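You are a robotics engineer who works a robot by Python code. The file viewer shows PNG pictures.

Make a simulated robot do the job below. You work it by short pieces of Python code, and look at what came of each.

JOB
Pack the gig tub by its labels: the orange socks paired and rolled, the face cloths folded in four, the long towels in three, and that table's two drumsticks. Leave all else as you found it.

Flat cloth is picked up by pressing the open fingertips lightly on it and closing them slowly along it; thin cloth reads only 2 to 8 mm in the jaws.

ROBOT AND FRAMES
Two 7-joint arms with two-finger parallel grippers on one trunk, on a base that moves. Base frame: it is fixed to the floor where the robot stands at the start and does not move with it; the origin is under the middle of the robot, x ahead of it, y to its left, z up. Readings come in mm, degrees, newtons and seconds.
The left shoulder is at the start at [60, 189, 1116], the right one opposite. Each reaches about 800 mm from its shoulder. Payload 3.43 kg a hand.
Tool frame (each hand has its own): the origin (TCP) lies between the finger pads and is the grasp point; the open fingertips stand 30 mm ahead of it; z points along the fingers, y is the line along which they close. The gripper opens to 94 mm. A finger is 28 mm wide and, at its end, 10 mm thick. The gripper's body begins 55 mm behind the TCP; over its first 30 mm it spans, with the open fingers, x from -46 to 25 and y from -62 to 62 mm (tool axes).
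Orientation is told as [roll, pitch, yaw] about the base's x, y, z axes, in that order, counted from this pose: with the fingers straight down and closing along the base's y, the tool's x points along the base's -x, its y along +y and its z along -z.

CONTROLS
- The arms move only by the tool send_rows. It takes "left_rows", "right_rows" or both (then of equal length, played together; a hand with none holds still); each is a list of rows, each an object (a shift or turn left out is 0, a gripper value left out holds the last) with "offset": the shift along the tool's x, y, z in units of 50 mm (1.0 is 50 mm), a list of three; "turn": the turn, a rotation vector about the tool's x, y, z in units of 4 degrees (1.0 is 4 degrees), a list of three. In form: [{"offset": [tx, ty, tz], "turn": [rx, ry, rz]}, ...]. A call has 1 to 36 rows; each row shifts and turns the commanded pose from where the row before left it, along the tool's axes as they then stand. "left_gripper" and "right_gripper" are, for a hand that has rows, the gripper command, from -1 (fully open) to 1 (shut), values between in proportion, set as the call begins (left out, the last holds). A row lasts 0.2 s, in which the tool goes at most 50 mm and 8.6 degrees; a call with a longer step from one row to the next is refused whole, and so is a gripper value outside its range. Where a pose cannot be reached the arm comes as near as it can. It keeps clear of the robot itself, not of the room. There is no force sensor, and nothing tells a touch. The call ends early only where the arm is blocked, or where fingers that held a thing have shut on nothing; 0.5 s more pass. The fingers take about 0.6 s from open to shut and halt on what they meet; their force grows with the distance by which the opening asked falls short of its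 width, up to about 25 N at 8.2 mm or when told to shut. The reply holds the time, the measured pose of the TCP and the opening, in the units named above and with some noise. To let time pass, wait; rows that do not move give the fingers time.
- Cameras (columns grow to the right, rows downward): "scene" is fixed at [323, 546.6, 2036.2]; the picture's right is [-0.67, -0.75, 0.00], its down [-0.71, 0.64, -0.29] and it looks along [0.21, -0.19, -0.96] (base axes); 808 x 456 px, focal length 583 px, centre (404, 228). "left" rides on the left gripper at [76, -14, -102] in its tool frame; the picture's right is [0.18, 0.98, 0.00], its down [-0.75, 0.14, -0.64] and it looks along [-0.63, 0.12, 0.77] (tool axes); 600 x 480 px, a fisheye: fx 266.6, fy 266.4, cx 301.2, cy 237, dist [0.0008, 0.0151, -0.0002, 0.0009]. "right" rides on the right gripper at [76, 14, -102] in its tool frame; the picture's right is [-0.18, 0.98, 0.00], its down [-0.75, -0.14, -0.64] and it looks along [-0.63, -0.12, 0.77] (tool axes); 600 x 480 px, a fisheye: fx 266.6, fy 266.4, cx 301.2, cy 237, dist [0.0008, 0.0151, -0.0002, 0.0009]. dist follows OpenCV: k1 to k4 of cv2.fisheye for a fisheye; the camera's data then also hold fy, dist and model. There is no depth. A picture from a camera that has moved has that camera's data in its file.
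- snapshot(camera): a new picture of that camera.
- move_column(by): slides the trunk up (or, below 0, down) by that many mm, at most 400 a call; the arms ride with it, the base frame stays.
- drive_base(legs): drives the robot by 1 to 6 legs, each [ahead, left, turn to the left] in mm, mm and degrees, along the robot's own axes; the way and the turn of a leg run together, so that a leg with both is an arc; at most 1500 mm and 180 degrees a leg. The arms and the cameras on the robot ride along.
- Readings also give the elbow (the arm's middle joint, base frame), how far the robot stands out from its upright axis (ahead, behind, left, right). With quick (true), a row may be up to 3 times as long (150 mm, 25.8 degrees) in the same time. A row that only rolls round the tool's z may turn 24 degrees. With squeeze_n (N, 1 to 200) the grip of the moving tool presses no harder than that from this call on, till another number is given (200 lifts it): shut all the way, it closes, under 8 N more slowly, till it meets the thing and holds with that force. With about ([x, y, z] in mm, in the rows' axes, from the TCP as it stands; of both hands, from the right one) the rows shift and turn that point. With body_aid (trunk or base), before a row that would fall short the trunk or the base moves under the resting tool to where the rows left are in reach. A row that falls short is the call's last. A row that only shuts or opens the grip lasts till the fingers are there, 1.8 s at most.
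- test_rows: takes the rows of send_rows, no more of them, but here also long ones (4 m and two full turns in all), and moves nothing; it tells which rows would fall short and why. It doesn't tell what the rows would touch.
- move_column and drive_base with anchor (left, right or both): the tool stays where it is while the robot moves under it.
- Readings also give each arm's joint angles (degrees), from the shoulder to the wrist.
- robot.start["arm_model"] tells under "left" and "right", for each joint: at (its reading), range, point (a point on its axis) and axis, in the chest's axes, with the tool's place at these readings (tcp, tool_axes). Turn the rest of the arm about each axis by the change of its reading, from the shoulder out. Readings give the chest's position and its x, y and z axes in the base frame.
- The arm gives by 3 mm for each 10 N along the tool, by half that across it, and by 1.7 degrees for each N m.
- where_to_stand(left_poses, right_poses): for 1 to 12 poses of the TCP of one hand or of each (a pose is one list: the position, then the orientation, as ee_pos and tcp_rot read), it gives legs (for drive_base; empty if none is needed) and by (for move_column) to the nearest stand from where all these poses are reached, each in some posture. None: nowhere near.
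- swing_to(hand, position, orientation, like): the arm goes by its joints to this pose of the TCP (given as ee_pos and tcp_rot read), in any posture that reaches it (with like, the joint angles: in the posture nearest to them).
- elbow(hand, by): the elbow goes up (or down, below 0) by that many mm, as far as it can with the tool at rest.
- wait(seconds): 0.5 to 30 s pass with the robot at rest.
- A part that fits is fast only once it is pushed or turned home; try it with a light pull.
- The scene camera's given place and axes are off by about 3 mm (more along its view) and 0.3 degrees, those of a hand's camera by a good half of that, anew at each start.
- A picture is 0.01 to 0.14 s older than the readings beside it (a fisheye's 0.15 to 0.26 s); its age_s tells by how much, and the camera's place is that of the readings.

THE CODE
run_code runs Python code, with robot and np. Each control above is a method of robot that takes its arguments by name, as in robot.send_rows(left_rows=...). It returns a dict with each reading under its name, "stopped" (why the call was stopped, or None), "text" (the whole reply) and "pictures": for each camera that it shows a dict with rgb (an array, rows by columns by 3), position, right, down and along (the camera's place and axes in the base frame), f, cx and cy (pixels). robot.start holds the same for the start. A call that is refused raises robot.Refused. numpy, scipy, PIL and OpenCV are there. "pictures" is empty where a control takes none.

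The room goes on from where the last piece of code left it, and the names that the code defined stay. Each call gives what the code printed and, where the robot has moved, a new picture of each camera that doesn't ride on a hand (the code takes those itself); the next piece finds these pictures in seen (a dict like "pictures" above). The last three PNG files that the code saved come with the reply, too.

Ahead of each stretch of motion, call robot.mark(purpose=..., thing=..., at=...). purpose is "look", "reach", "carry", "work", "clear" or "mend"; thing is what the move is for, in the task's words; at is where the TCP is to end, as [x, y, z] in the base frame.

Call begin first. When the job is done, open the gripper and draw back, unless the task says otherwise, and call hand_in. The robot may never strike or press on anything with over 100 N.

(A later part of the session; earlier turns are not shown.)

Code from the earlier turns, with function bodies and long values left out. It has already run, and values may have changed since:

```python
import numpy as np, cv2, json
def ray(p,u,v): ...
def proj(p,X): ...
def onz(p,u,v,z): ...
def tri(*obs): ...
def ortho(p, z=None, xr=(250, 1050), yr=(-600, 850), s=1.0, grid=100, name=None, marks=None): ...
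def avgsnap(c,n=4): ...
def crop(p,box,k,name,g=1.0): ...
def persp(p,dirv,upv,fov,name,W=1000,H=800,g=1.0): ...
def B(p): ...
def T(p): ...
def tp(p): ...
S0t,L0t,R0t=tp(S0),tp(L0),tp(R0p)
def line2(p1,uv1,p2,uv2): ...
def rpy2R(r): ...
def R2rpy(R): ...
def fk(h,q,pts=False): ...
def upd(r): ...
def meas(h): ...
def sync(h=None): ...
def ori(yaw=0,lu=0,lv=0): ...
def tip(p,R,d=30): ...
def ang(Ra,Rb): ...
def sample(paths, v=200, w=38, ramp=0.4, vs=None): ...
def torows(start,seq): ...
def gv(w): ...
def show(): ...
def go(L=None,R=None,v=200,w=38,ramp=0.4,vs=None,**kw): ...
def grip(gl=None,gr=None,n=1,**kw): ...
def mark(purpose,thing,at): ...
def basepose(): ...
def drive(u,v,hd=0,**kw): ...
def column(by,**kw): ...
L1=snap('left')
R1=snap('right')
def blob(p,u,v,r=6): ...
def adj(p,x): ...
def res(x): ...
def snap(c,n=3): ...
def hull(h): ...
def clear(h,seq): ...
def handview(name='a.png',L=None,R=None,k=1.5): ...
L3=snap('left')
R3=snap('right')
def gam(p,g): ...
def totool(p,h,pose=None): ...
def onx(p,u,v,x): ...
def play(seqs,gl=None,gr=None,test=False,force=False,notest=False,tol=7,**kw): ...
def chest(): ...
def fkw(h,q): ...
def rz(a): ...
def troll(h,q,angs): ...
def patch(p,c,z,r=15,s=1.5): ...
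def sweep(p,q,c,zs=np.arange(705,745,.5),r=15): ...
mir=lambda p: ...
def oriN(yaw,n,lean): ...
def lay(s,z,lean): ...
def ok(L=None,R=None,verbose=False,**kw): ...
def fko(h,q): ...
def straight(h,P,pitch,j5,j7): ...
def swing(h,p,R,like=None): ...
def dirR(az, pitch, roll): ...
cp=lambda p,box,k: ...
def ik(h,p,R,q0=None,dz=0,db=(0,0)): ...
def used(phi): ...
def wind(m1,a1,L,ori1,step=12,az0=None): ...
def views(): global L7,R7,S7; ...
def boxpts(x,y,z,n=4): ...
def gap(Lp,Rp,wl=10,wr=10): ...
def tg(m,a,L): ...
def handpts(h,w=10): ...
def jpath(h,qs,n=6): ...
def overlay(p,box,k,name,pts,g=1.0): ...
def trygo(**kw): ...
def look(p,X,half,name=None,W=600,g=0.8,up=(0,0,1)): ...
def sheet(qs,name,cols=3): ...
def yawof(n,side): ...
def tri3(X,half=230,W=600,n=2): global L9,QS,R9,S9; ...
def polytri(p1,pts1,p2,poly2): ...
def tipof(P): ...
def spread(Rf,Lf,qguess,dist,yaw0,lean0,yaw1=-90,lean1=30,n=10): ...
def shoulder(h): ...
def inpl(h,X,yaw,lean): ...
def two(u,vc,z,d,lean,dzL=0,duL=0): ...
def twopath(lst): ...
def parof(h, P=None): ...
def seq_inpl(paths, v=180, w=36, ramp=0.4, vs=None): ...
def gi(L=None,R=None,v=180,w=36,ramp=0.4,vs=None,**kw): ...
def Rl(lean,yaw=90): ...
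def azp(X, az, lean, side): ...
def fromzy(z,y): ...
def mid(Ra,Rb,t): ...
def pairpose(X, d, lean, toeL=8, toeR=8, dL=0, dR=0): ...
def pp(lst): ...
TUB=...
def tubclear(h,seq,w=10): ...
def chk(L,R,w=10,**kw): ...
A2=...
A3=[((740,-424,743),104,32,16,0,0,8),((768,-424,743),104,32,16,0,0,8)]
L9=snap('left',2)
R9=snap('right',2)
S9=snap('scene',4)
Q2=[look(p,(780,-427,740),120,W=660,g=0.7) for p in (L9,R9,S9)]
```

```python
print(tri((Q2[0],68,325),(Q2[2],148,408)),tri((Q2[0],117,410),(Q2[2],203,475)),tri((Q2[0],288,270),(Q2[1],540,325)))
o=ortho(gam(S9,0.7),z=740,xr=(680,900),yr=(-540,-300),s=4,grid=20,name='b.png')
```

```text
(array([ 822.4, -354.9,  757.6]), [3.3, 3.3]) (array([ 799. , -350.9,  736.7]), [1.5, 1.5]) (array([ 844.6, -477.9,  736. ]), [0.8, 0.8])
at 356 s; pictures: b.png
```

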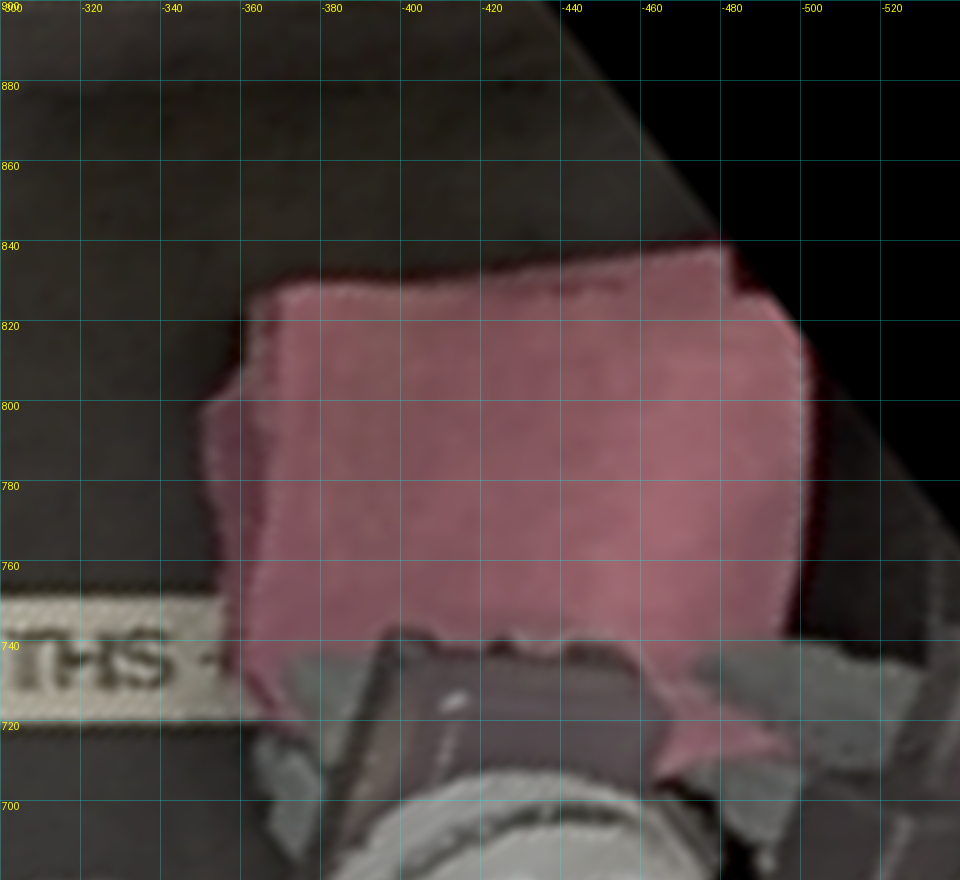

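```python
A3=[((738,-425,745),104,34,16,0,0,8),((762,-426,745),104,35,16,0,0,8)]
chk(**pp(A3),v=50)
mark('carry','face cloths',pairpose(*A3[-1])[1][0])
trygo(**pp(A3),v=45,w=25)
upd(robot.wait(seconds=0.5));show()
L9=snap('left',2);R9=snap('right',2);S9=snap('scene',4)
Q2=[look(p,(810,-427,740),120,W=660,g=0.7) for p in (L9,R9,S9)];sheet(Q2,'c.png')
```

```text
L {'floor': 9} R {'stickdiv': 8, 'floor': 6} gap 32 reach True
left [ 745.5 -365.9  769.4] z [ 0.55 -0.27 -0.79] y [ 0.82 -0.    0.57] w 9.8 err [ 0.1 -0.2  0.8] 0.2 q [-21.0, 59.0, 48.0, 49.0, -13.0, -14.0, -60.0]
right [ 749.6 -478.5  764. ] z [ 0.57 -0.   -0.82] y [-0.82 -0.   -0.57] w 10.0 err [ 0.2 -0.5  1. ] 0.3 q [-8.0, 49.0, 83.0, 13.0, -78.0, 5.0, -6.0]
base [ 179. -343.] -0.6 chest z 1159.0 t 358.0
at 358 s; pictures: scene, c.png
```

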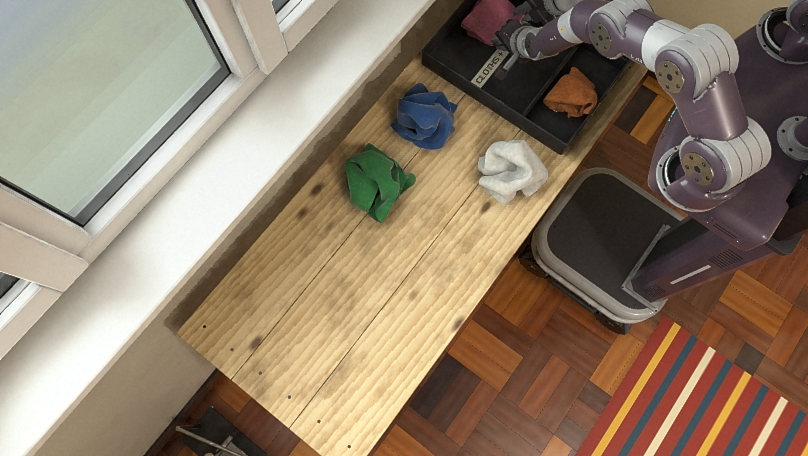

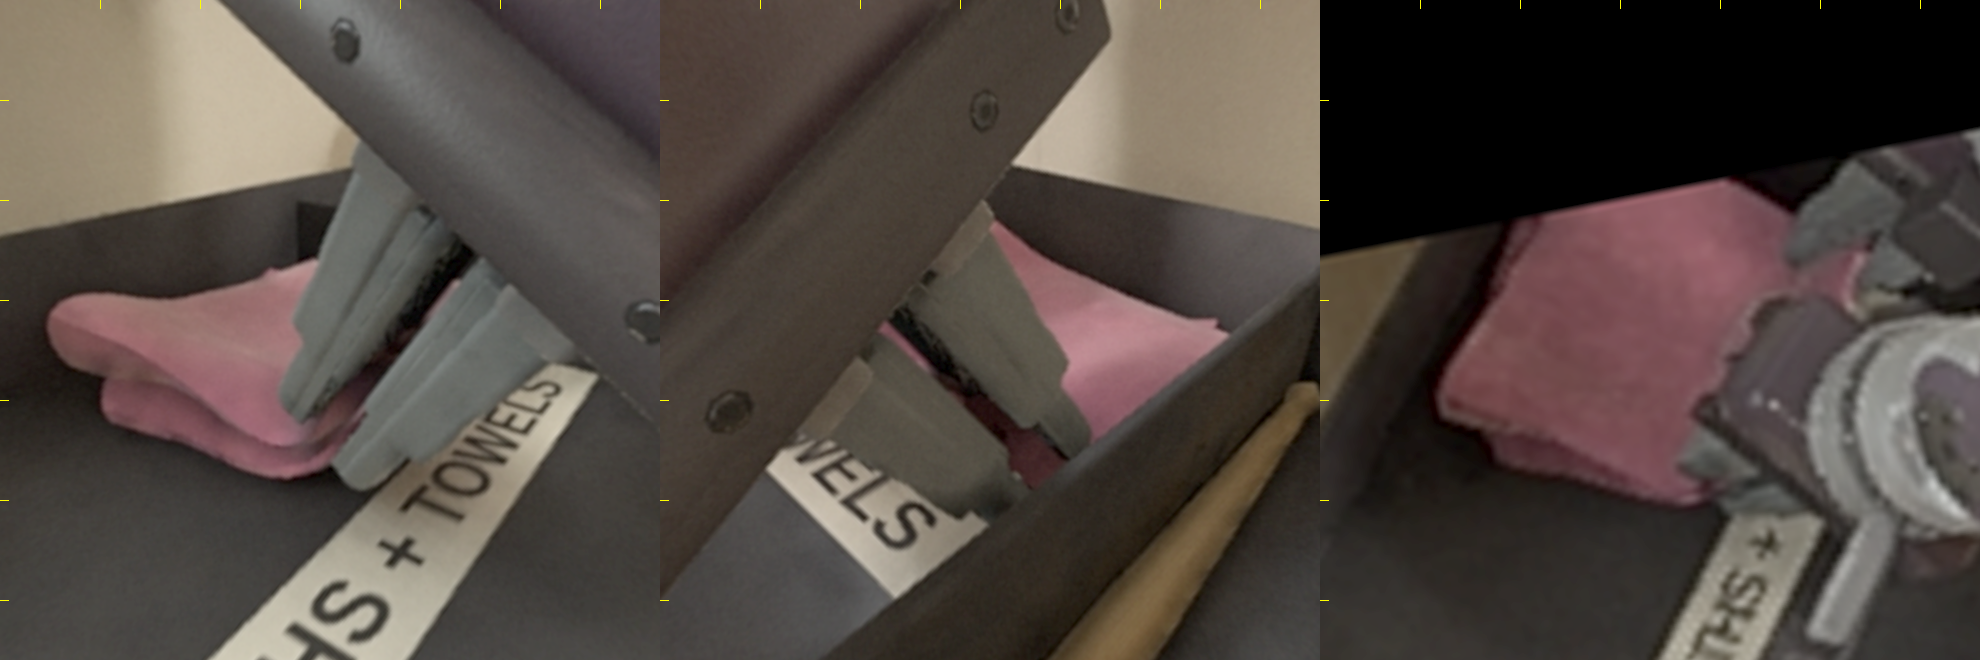

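```python
A4=[((745,-424,752),106,35,16,0,0,6),((712,-420,768),112,34,16,0,0,3),((690,-410,810),130,32,16,0,0,0)]
chk(**pp(A4),w=22,v=70)
mark('clear','face cloths',pairpose(*A4[-1])[1][0])
grip(gl=22,gr=22)
trygo(**pp(A4),vs=[50,70,120],w=25)
upd(robot.wait(seconds=0.5));show()
L9=snap('left',2);R9=snap('right',2);S9=snap('scene',4)
Q2=[look(p,(810,-427,740),120,W=660,g=0.7) for p in (L9,R9,S9)];sheet(Q2,'c.png');handview('a.png',L9,R9)
```

```text
L {'floor': 7} R {'stickdiv': 9, 'floor': 4} gap 33 reach True
left [ 674.9 -337.   834.6] z [ 0.51 -0.27 -0.82] y [ 0.85 -0.    0.53] w 21.7 err [ 0.2 -0.3  0.1] 0.1 q [-20.0, 36.0, 65.0, 62.0, -13.0, -19.0, -60.0]
right [ 674.1 -475.8  835. ] z [ 0.53  0.   -0.85] y [-0.85 -0.   -0.53] w 22.0 err [-0.  -0.8 -0.4] 0.2 q [-10.0, 20.0, 96.0, 37.0, -135.0, 7.0, 53.0]
base [ 179. -343.] -0.6 chest z 1187.0 t 361.6
at 362 s; pictures: scene, c.png, a.png
```

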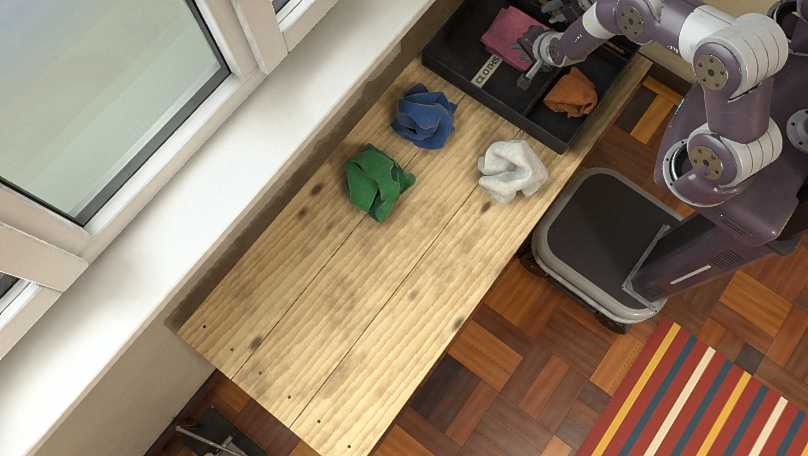

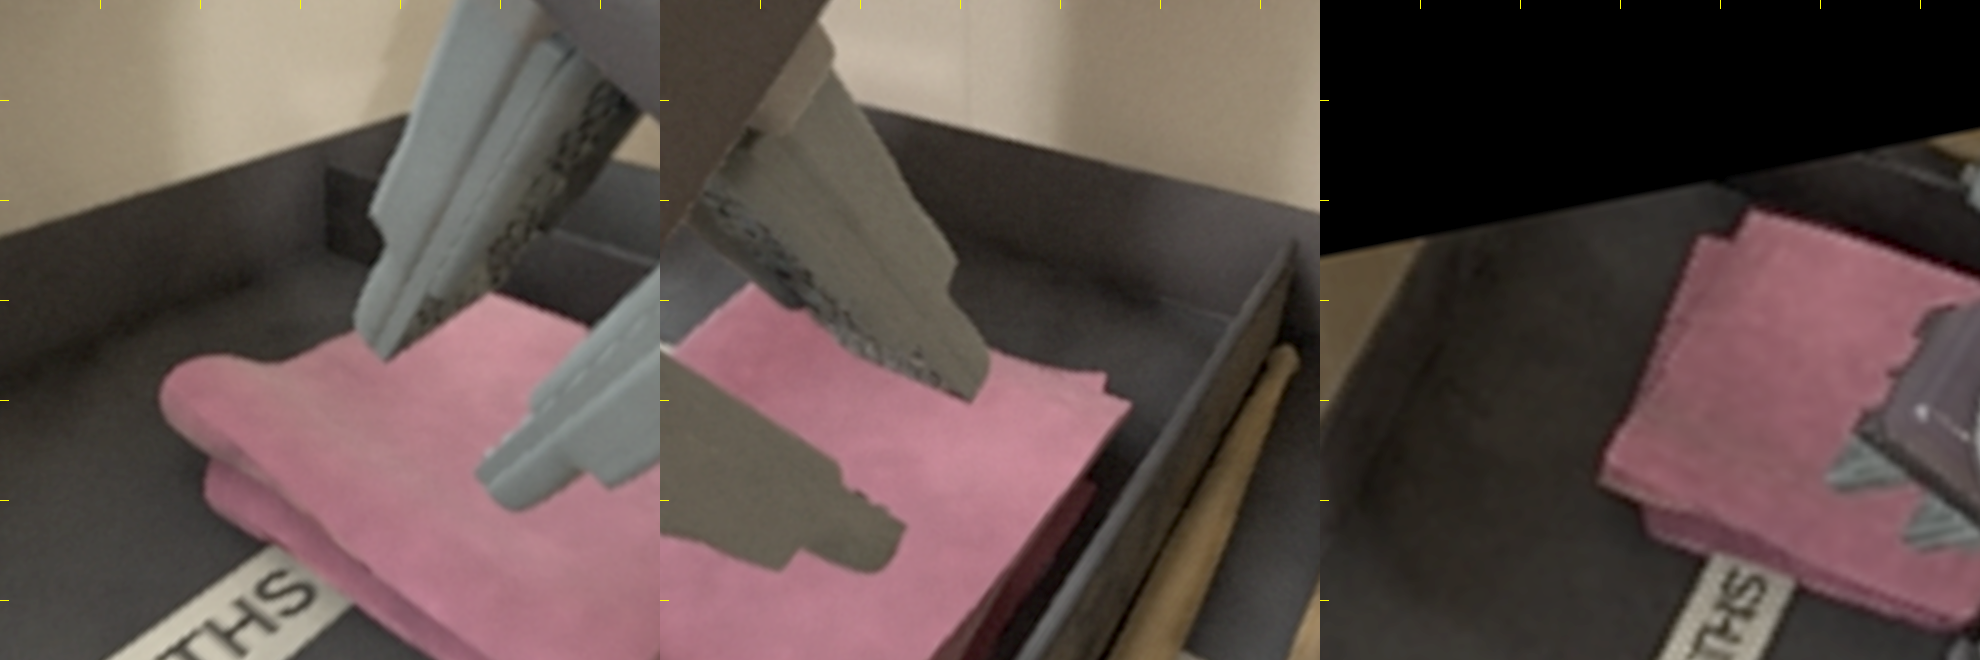

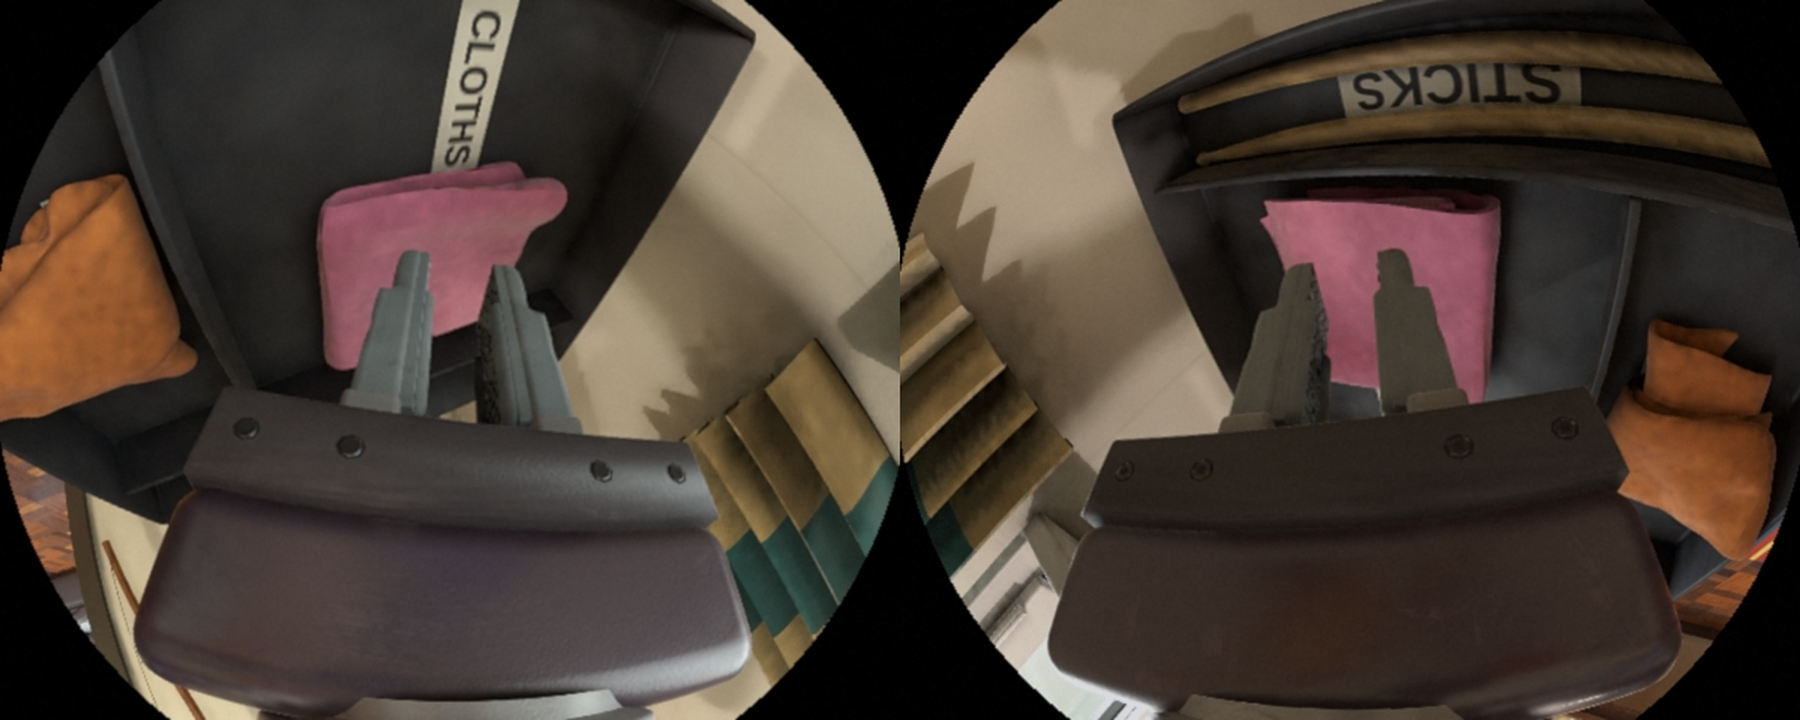

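```python
Q2=[look(p,(740,-427,740),130,W=660,g=0.7) for p in (L9,R9,S9)];sheet(Q2,'c.png')
o=ortho(gam(R9,0.7),z=738,xr=(640,900),yr=(-540,-300),s=3.5,grid=20,name='b.png')
o=ortho(gam(L9,0.7),z=738,xr=(640,900),yr=(-540,-300),s=3.5,grid=20,name='a.png')
```

```text
at 362 s; pictures: c.png, b.png, a.png
```

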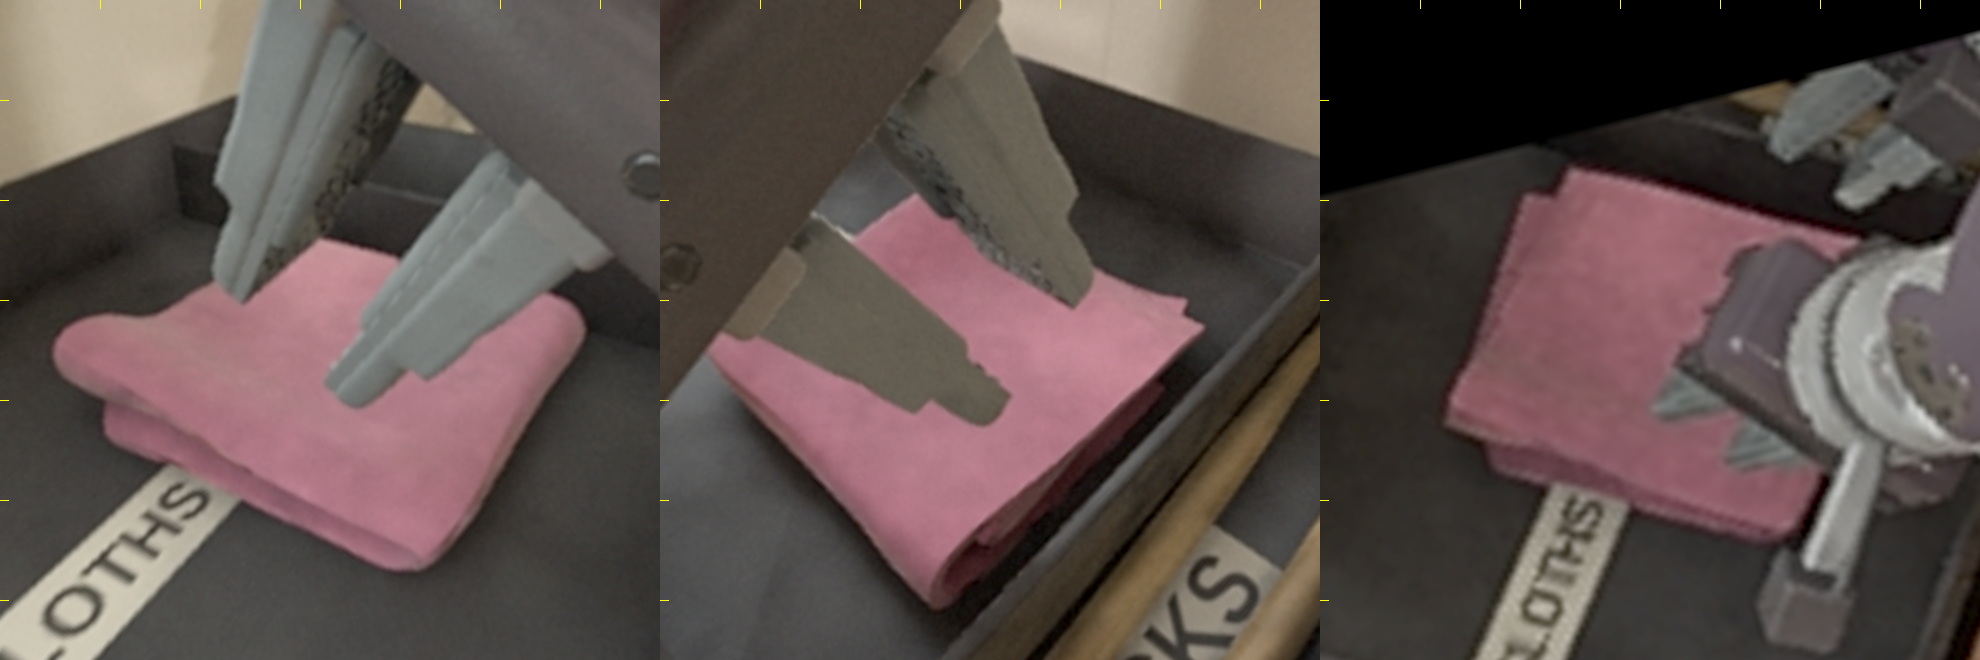

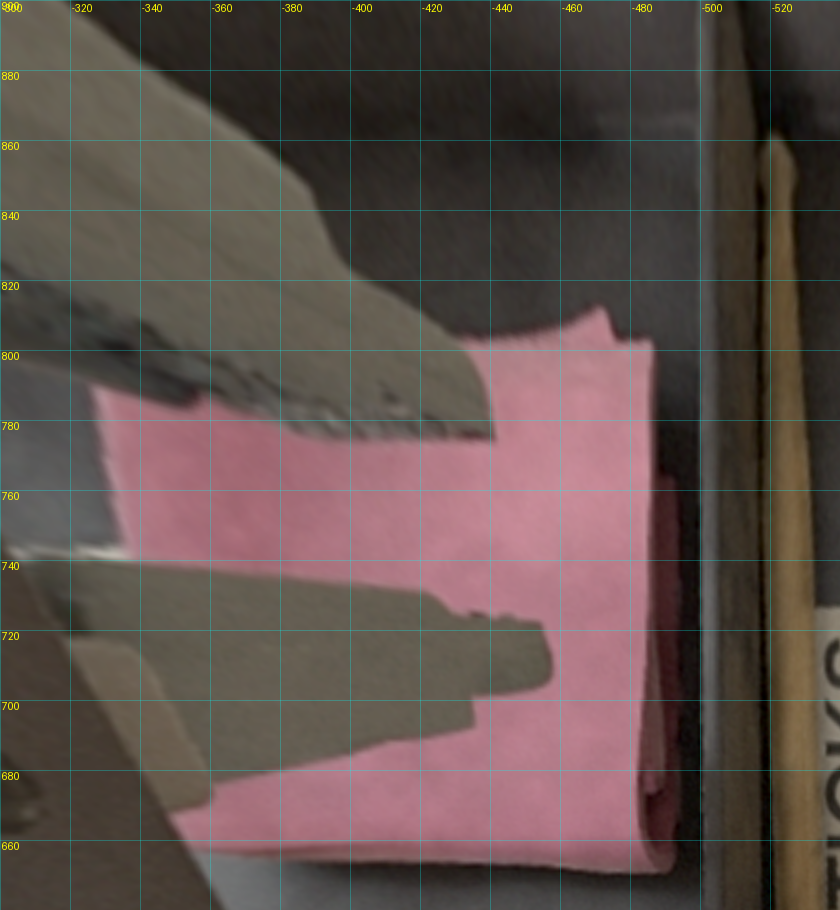

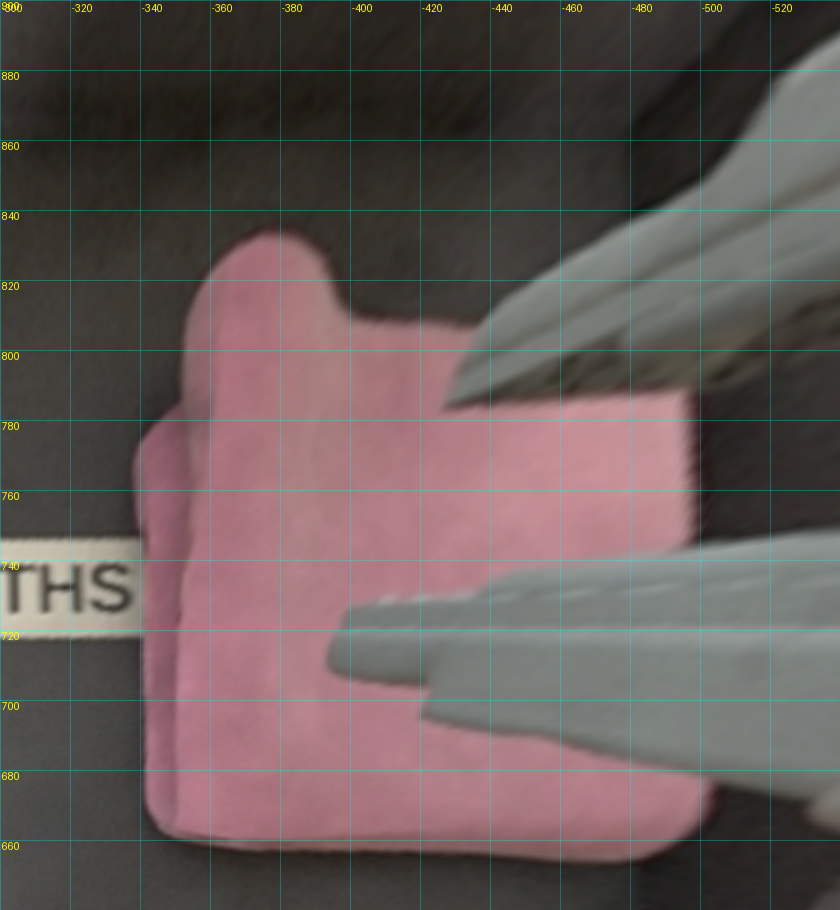

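```python
S9=snap('scene',10)
o=ortho(gam(S9,1.3),z=745,xr=(440,650),yr=(-220,0),s=4.5,grid=0,name='c.png')
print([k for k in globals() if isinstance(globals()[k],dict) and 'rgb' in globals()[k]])
qs=[look(p,(540,-110,745),110,W=600,g=1.3) for p in (L0t,R0t,L1,R1,L3,R3)];sheet(qs,'b.png')
```

```text
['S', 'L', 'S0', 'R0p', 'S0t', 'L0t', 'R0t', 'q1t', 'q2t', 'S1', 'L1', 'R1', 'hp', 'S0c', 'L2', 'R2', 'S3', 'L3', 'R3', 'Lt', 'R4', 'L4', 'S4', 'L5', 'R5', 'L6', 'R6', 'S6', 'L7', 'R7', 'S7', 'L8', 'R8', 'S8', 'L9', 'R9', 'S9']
at 362 s; pictures: c.png, b.png
```

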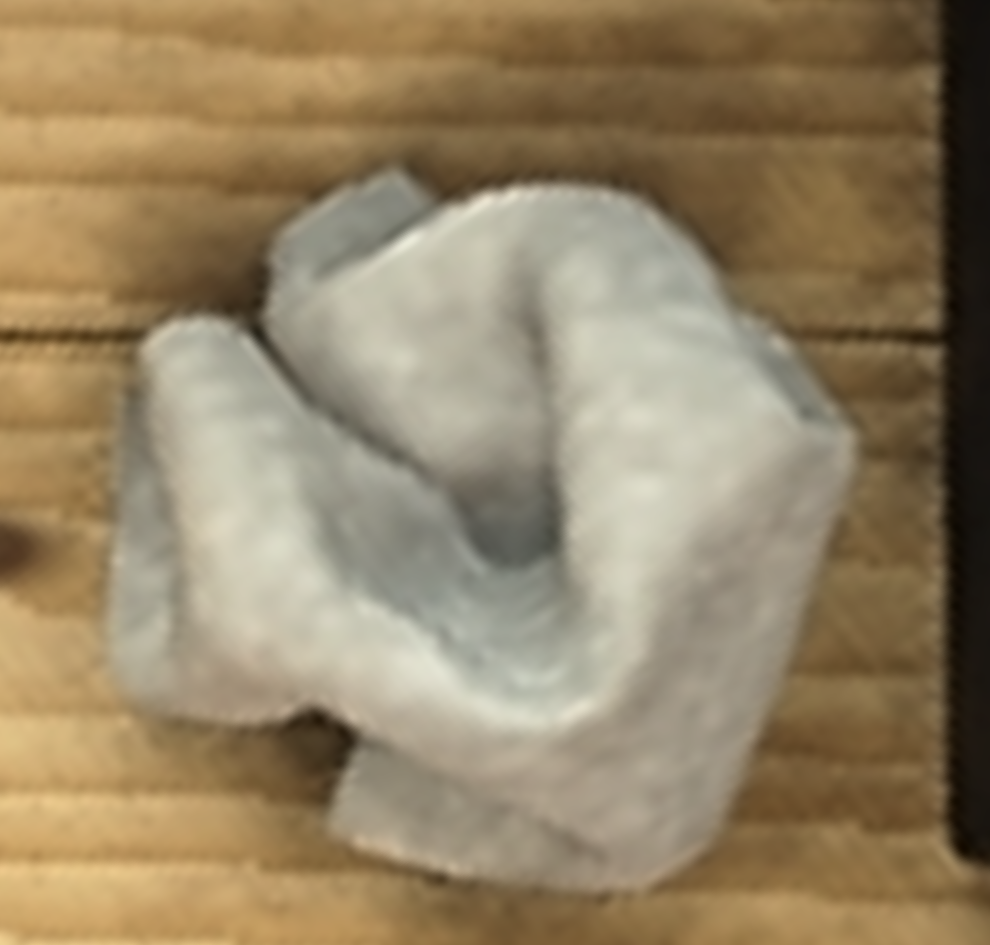

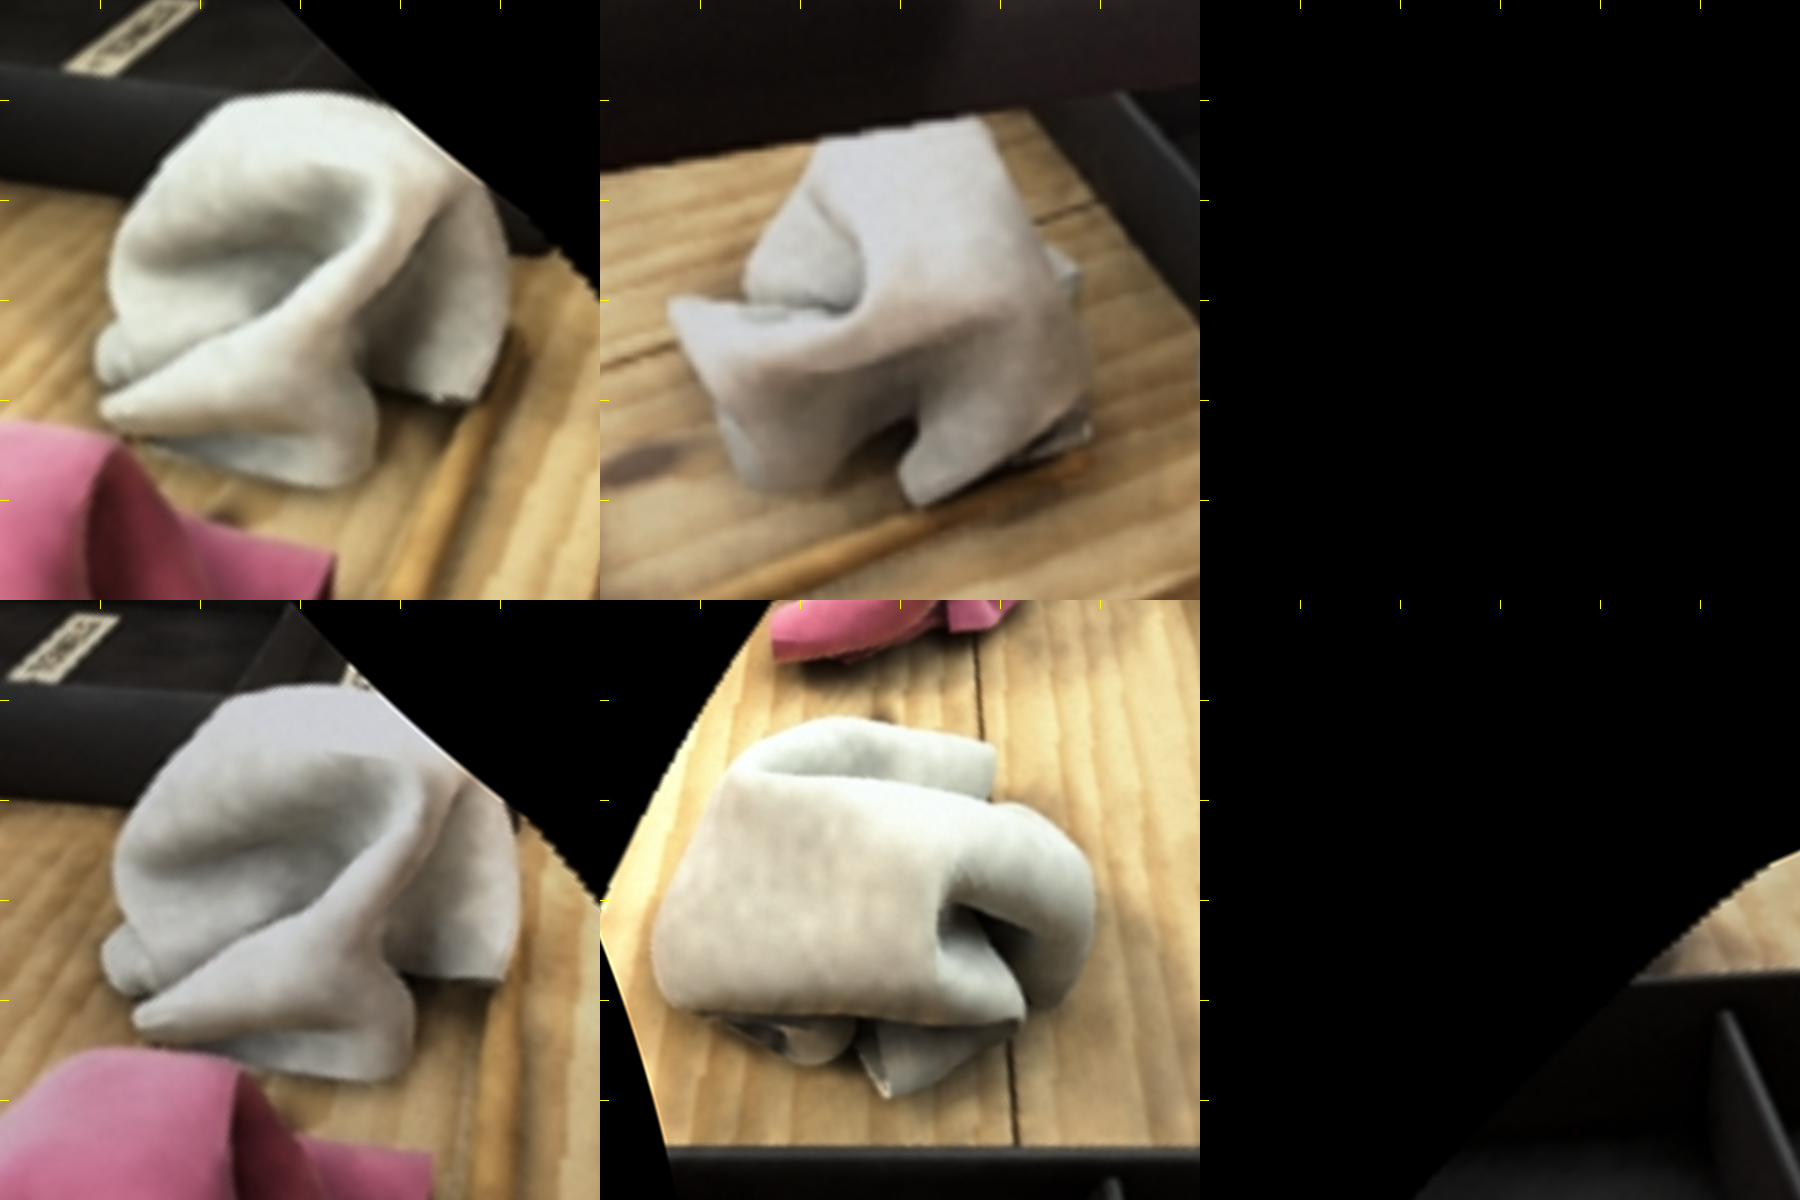

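```python
print(parof('left'),parof('right'))
PLl=[(660,-300,850,-80,26),(590,-235,880,-35,12)]
Rp=tip((630,-415,790),ori(0,8,0))
qR,e=ik('right',*Rp,q0=[-15,40,35,90,0,-10,15]);print(qR,e)
sq=seq_inpl({'left':PLl},v=160);N=len(sq['left'])
pr=jpath('right',[qR],N);pr[-1]=Rp
print([ (tipof(p).round()) for p in pr[::2]],[gap(a,b,30,60) for a,b in zip(sq['left'],pr)])
sq['right']=pr
play(sq,test=True);
```

```text
[ 690.         -345.          810.          -93.44785184   35.23623056] [ 690.         -475.          810.           91.06752584   31.79812914]
[-19.  46.  40.  79. -16.   9.  33.] 0.0
[array([ 690., -474.,  807.]), array([ 684., -468.,  801.]), array([ 673., -459.,  796.]), array([ 659., -447.,  791.]), array([ 641., -432.,  788.]), array([ 630., -415.,  790.])] [57, 61, 70, 81, 85, 87, 88, 90, 88, 79, 72]
left rows 11 clear sill,table (170, 126)
right rows 11 clear sill,table (163, 124)
every row is in reach
at 362 s; pictures: scene
```

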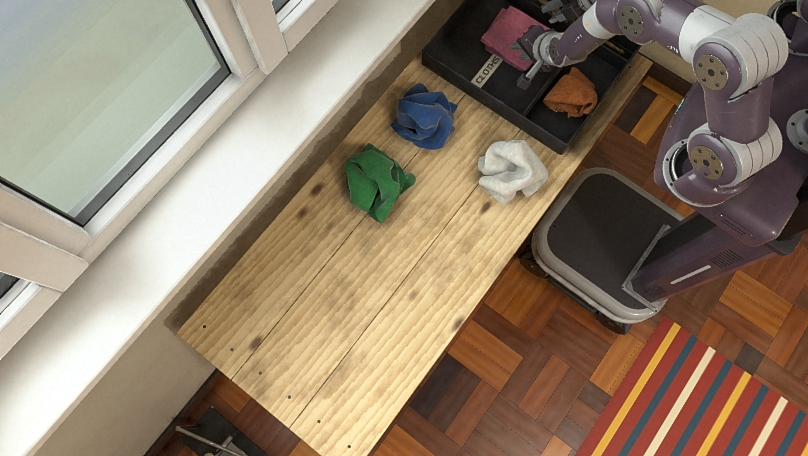

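```python
Lw=sq['left']+[sq['left'][-1]];Rw=pr+[tip((632,-415,731),ori(0,6,0))]
chk(Lw,Rw,w=70,v=150)
mark('mend','face cloths',Rw[-1][0])
go(L=Lw,R=Rw,vs=[150]*N+[80],gr=70,gl=45)
show()
L9=snap('left',2);R9=snap('right',2);handview('a.png',L9,R9)
look(L9,(540,-110,745),110,W=900,g=1.3,name='c.png');
```

```text
L {} R {'sockdiv': 21, 'floor': 8} gap 57 reach True
left [ 584.3 -233.1  909.9] z [ 0.21 -0.04 -0.98] y [0.57 0.82 0.08] w 44.7 err [0.4 0.6 0.6] 0.4 q [-12.0, 24.0, 40.0, 104.0, 22.0, -1.0, -44.0]
right [ 629.2 -415.1  760.4] z [ 0.1  -0.01 -0.99] y [ 0.    1.   -0.01] w 69.7 err [ 0.3 -0.1 -0.4] 0.4 q [-18.0, 76.0, 2.0, 94.0, -39.0, 3.0, 57.0]
base [ 179. -343.] -0.6 chest z 1186.9 t 365.6
at 366 s; pictures: scene, a.png, c.png
```

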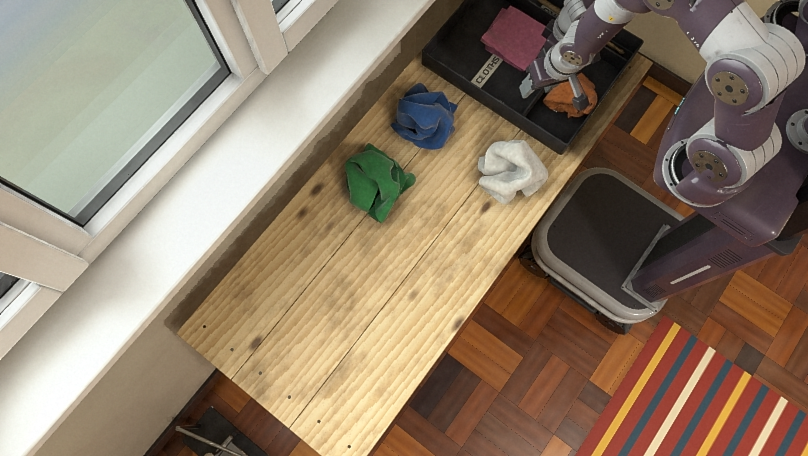

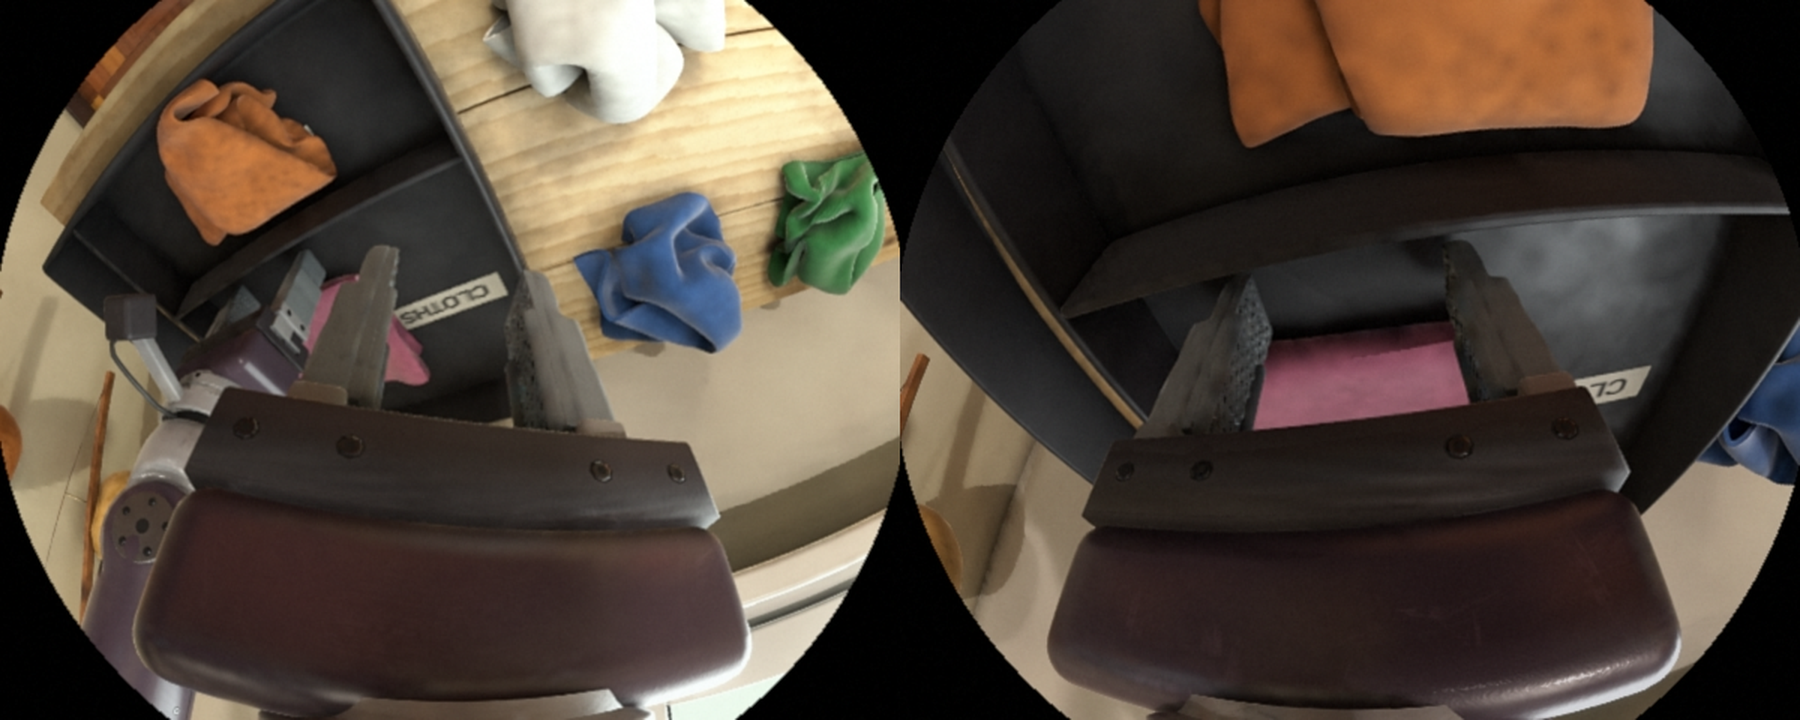

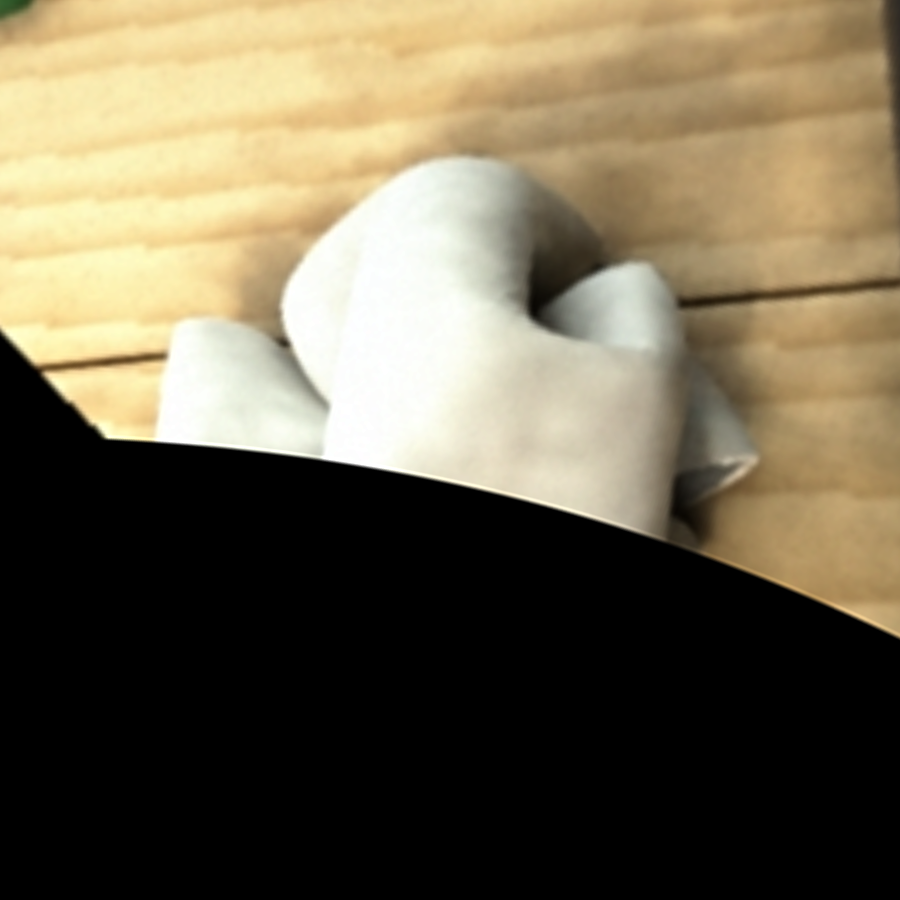

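```python
mark('mend','face cloths',(718,-429,761))
go(R=[tip((722,-430,731),ori(0,6,0))],v=60)
show()
L9=snap('left',2);R9=snap('right',2);S9=snap('scene',6)
Q2=[look(p,(810,-427,740),120,W=660,g=0.7) for p in (L9,R9,S9)];sheet(Q2,'c.png')
o=ortho(gam(S9,0.7),z=740,xr=(680,900),yr=(-540,-300),s=4,grid=20,name='b.png')
```

```text
left [ 584.2 -233.2  910. ] z [ 0.21 -0.04 -0.98] y [0.57 0.82 0.09] w 44.7 err [0.3 0.5 0.7] 0.4 q [-12.0, 24.0, 40.0, 104.0, 22.0, -1.0, -44.0]
right [ 719.5 -430.4  760.6] z [ 0.11 -0.   -0.99] y [ 0.  1. -0.] w 69.7 err [ 0.6 -0.4 -0.2] 0.3 q [-13.0, 89.0, -12.0, 76.0, -5.0, 21.0, 17.0]
base [ 179. -343.] -0.6 chest z 1186.9 t 368.0
at 368 s; pictures: scene, c.png, b.png
```

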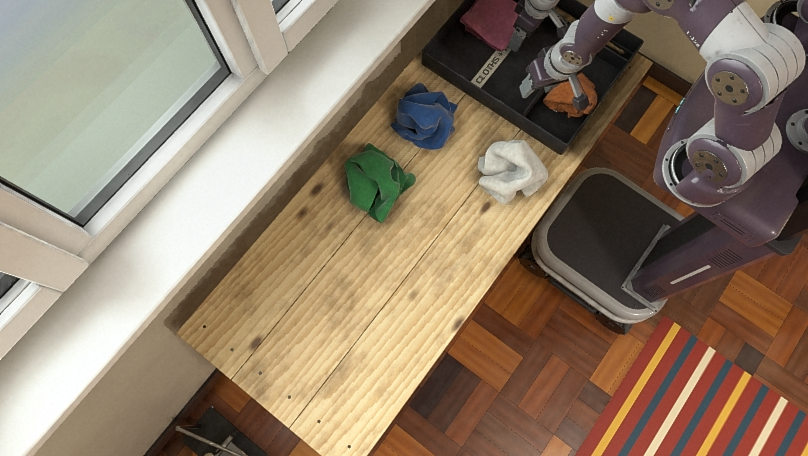

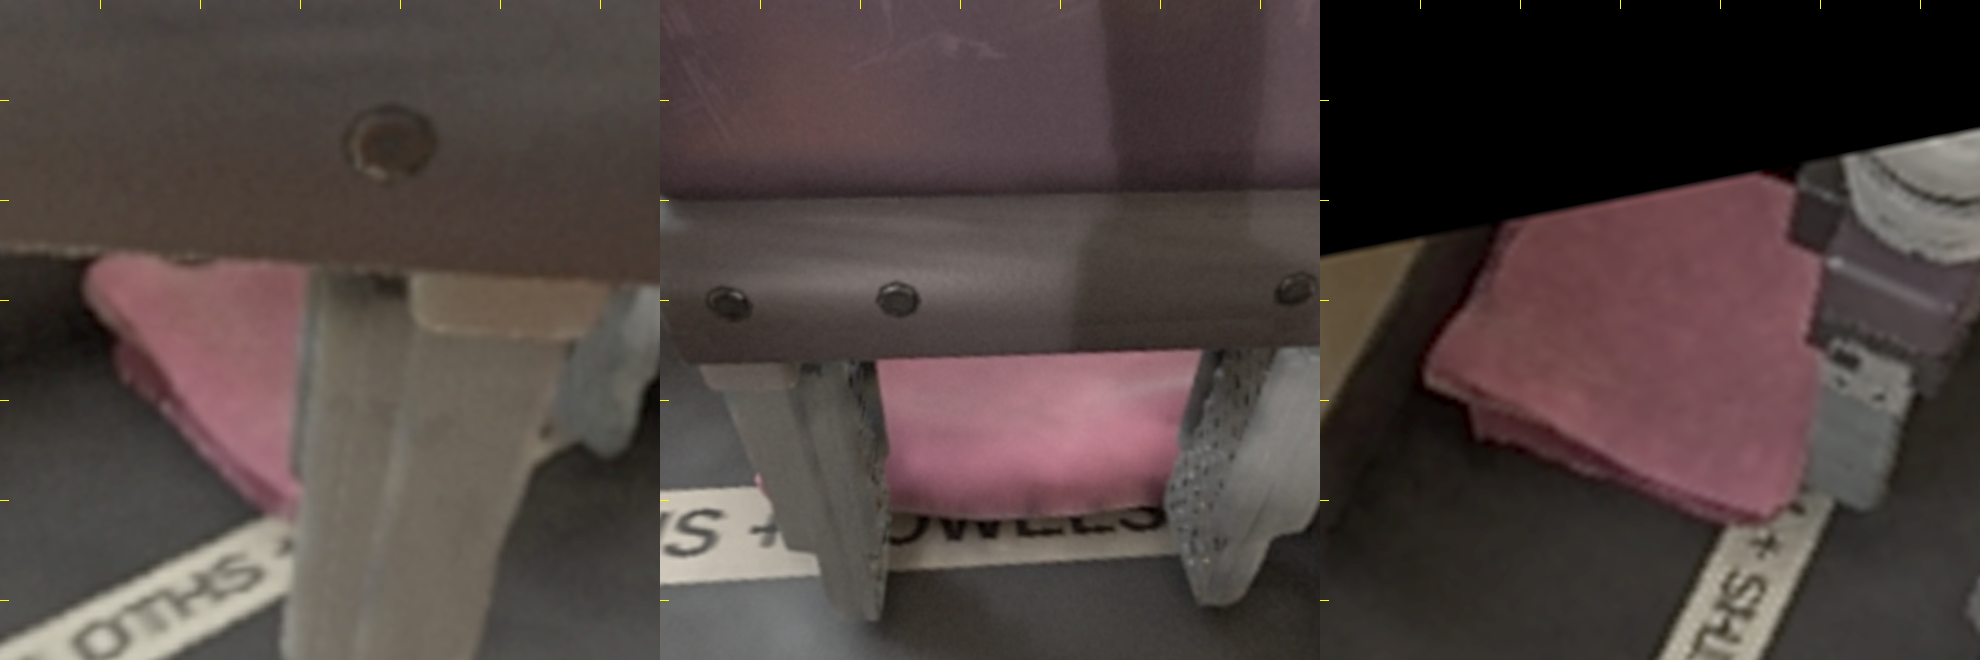

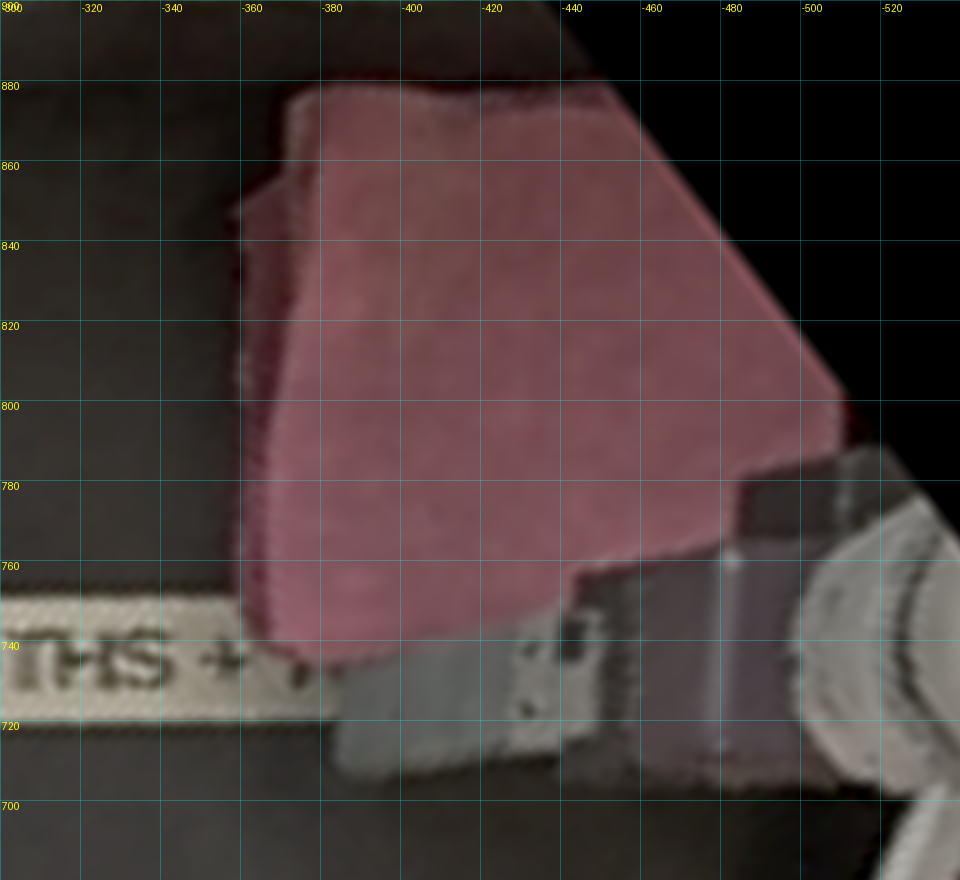

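```python
go(R=[tip((728,-430,731),ori(0,5,0)),tip((740,-430,725.5),ori(0,3,0))],v=25)
show()
L9=snap('left',2);R9=snap('right',2);S9=snap('scene',6)
Q2=[look(p,(810,-427,740),120,W=660,g=0.7) for p in (L9,R9,S9)];sheet(Q2,'c.png')
o=ortho(gam(S9,0.7),z=740,xr=(680,900),yr=(-540,-300),s=4,grid=20,name='b.png')
```

```text
left [ 584.  -233.2  910.1] z [ 0.21 -0.04 -0.98] y [0.57 0.82 0.09] w 44.7 err [0.  0.5 0.8] 0.4 q [-12.0, 24.0, 40.0, 104.0, 22.0, -1.0, -44.0]
right [ 739.3 -430.9  756.2] z [ 0.05 -0.   -1.  ] y [0. 1. 0.] w 69.5 err [ 0.8 -0.9  0.7] 0.2 q [-12.0, 95.0, -14.0, 64.0, -1.0, 32.0, 13.0]
base [ 179. -343.] -0.6 chest z 1187.0 t 369.6
at 370 s; pictures: scene, c.png, b.png
```

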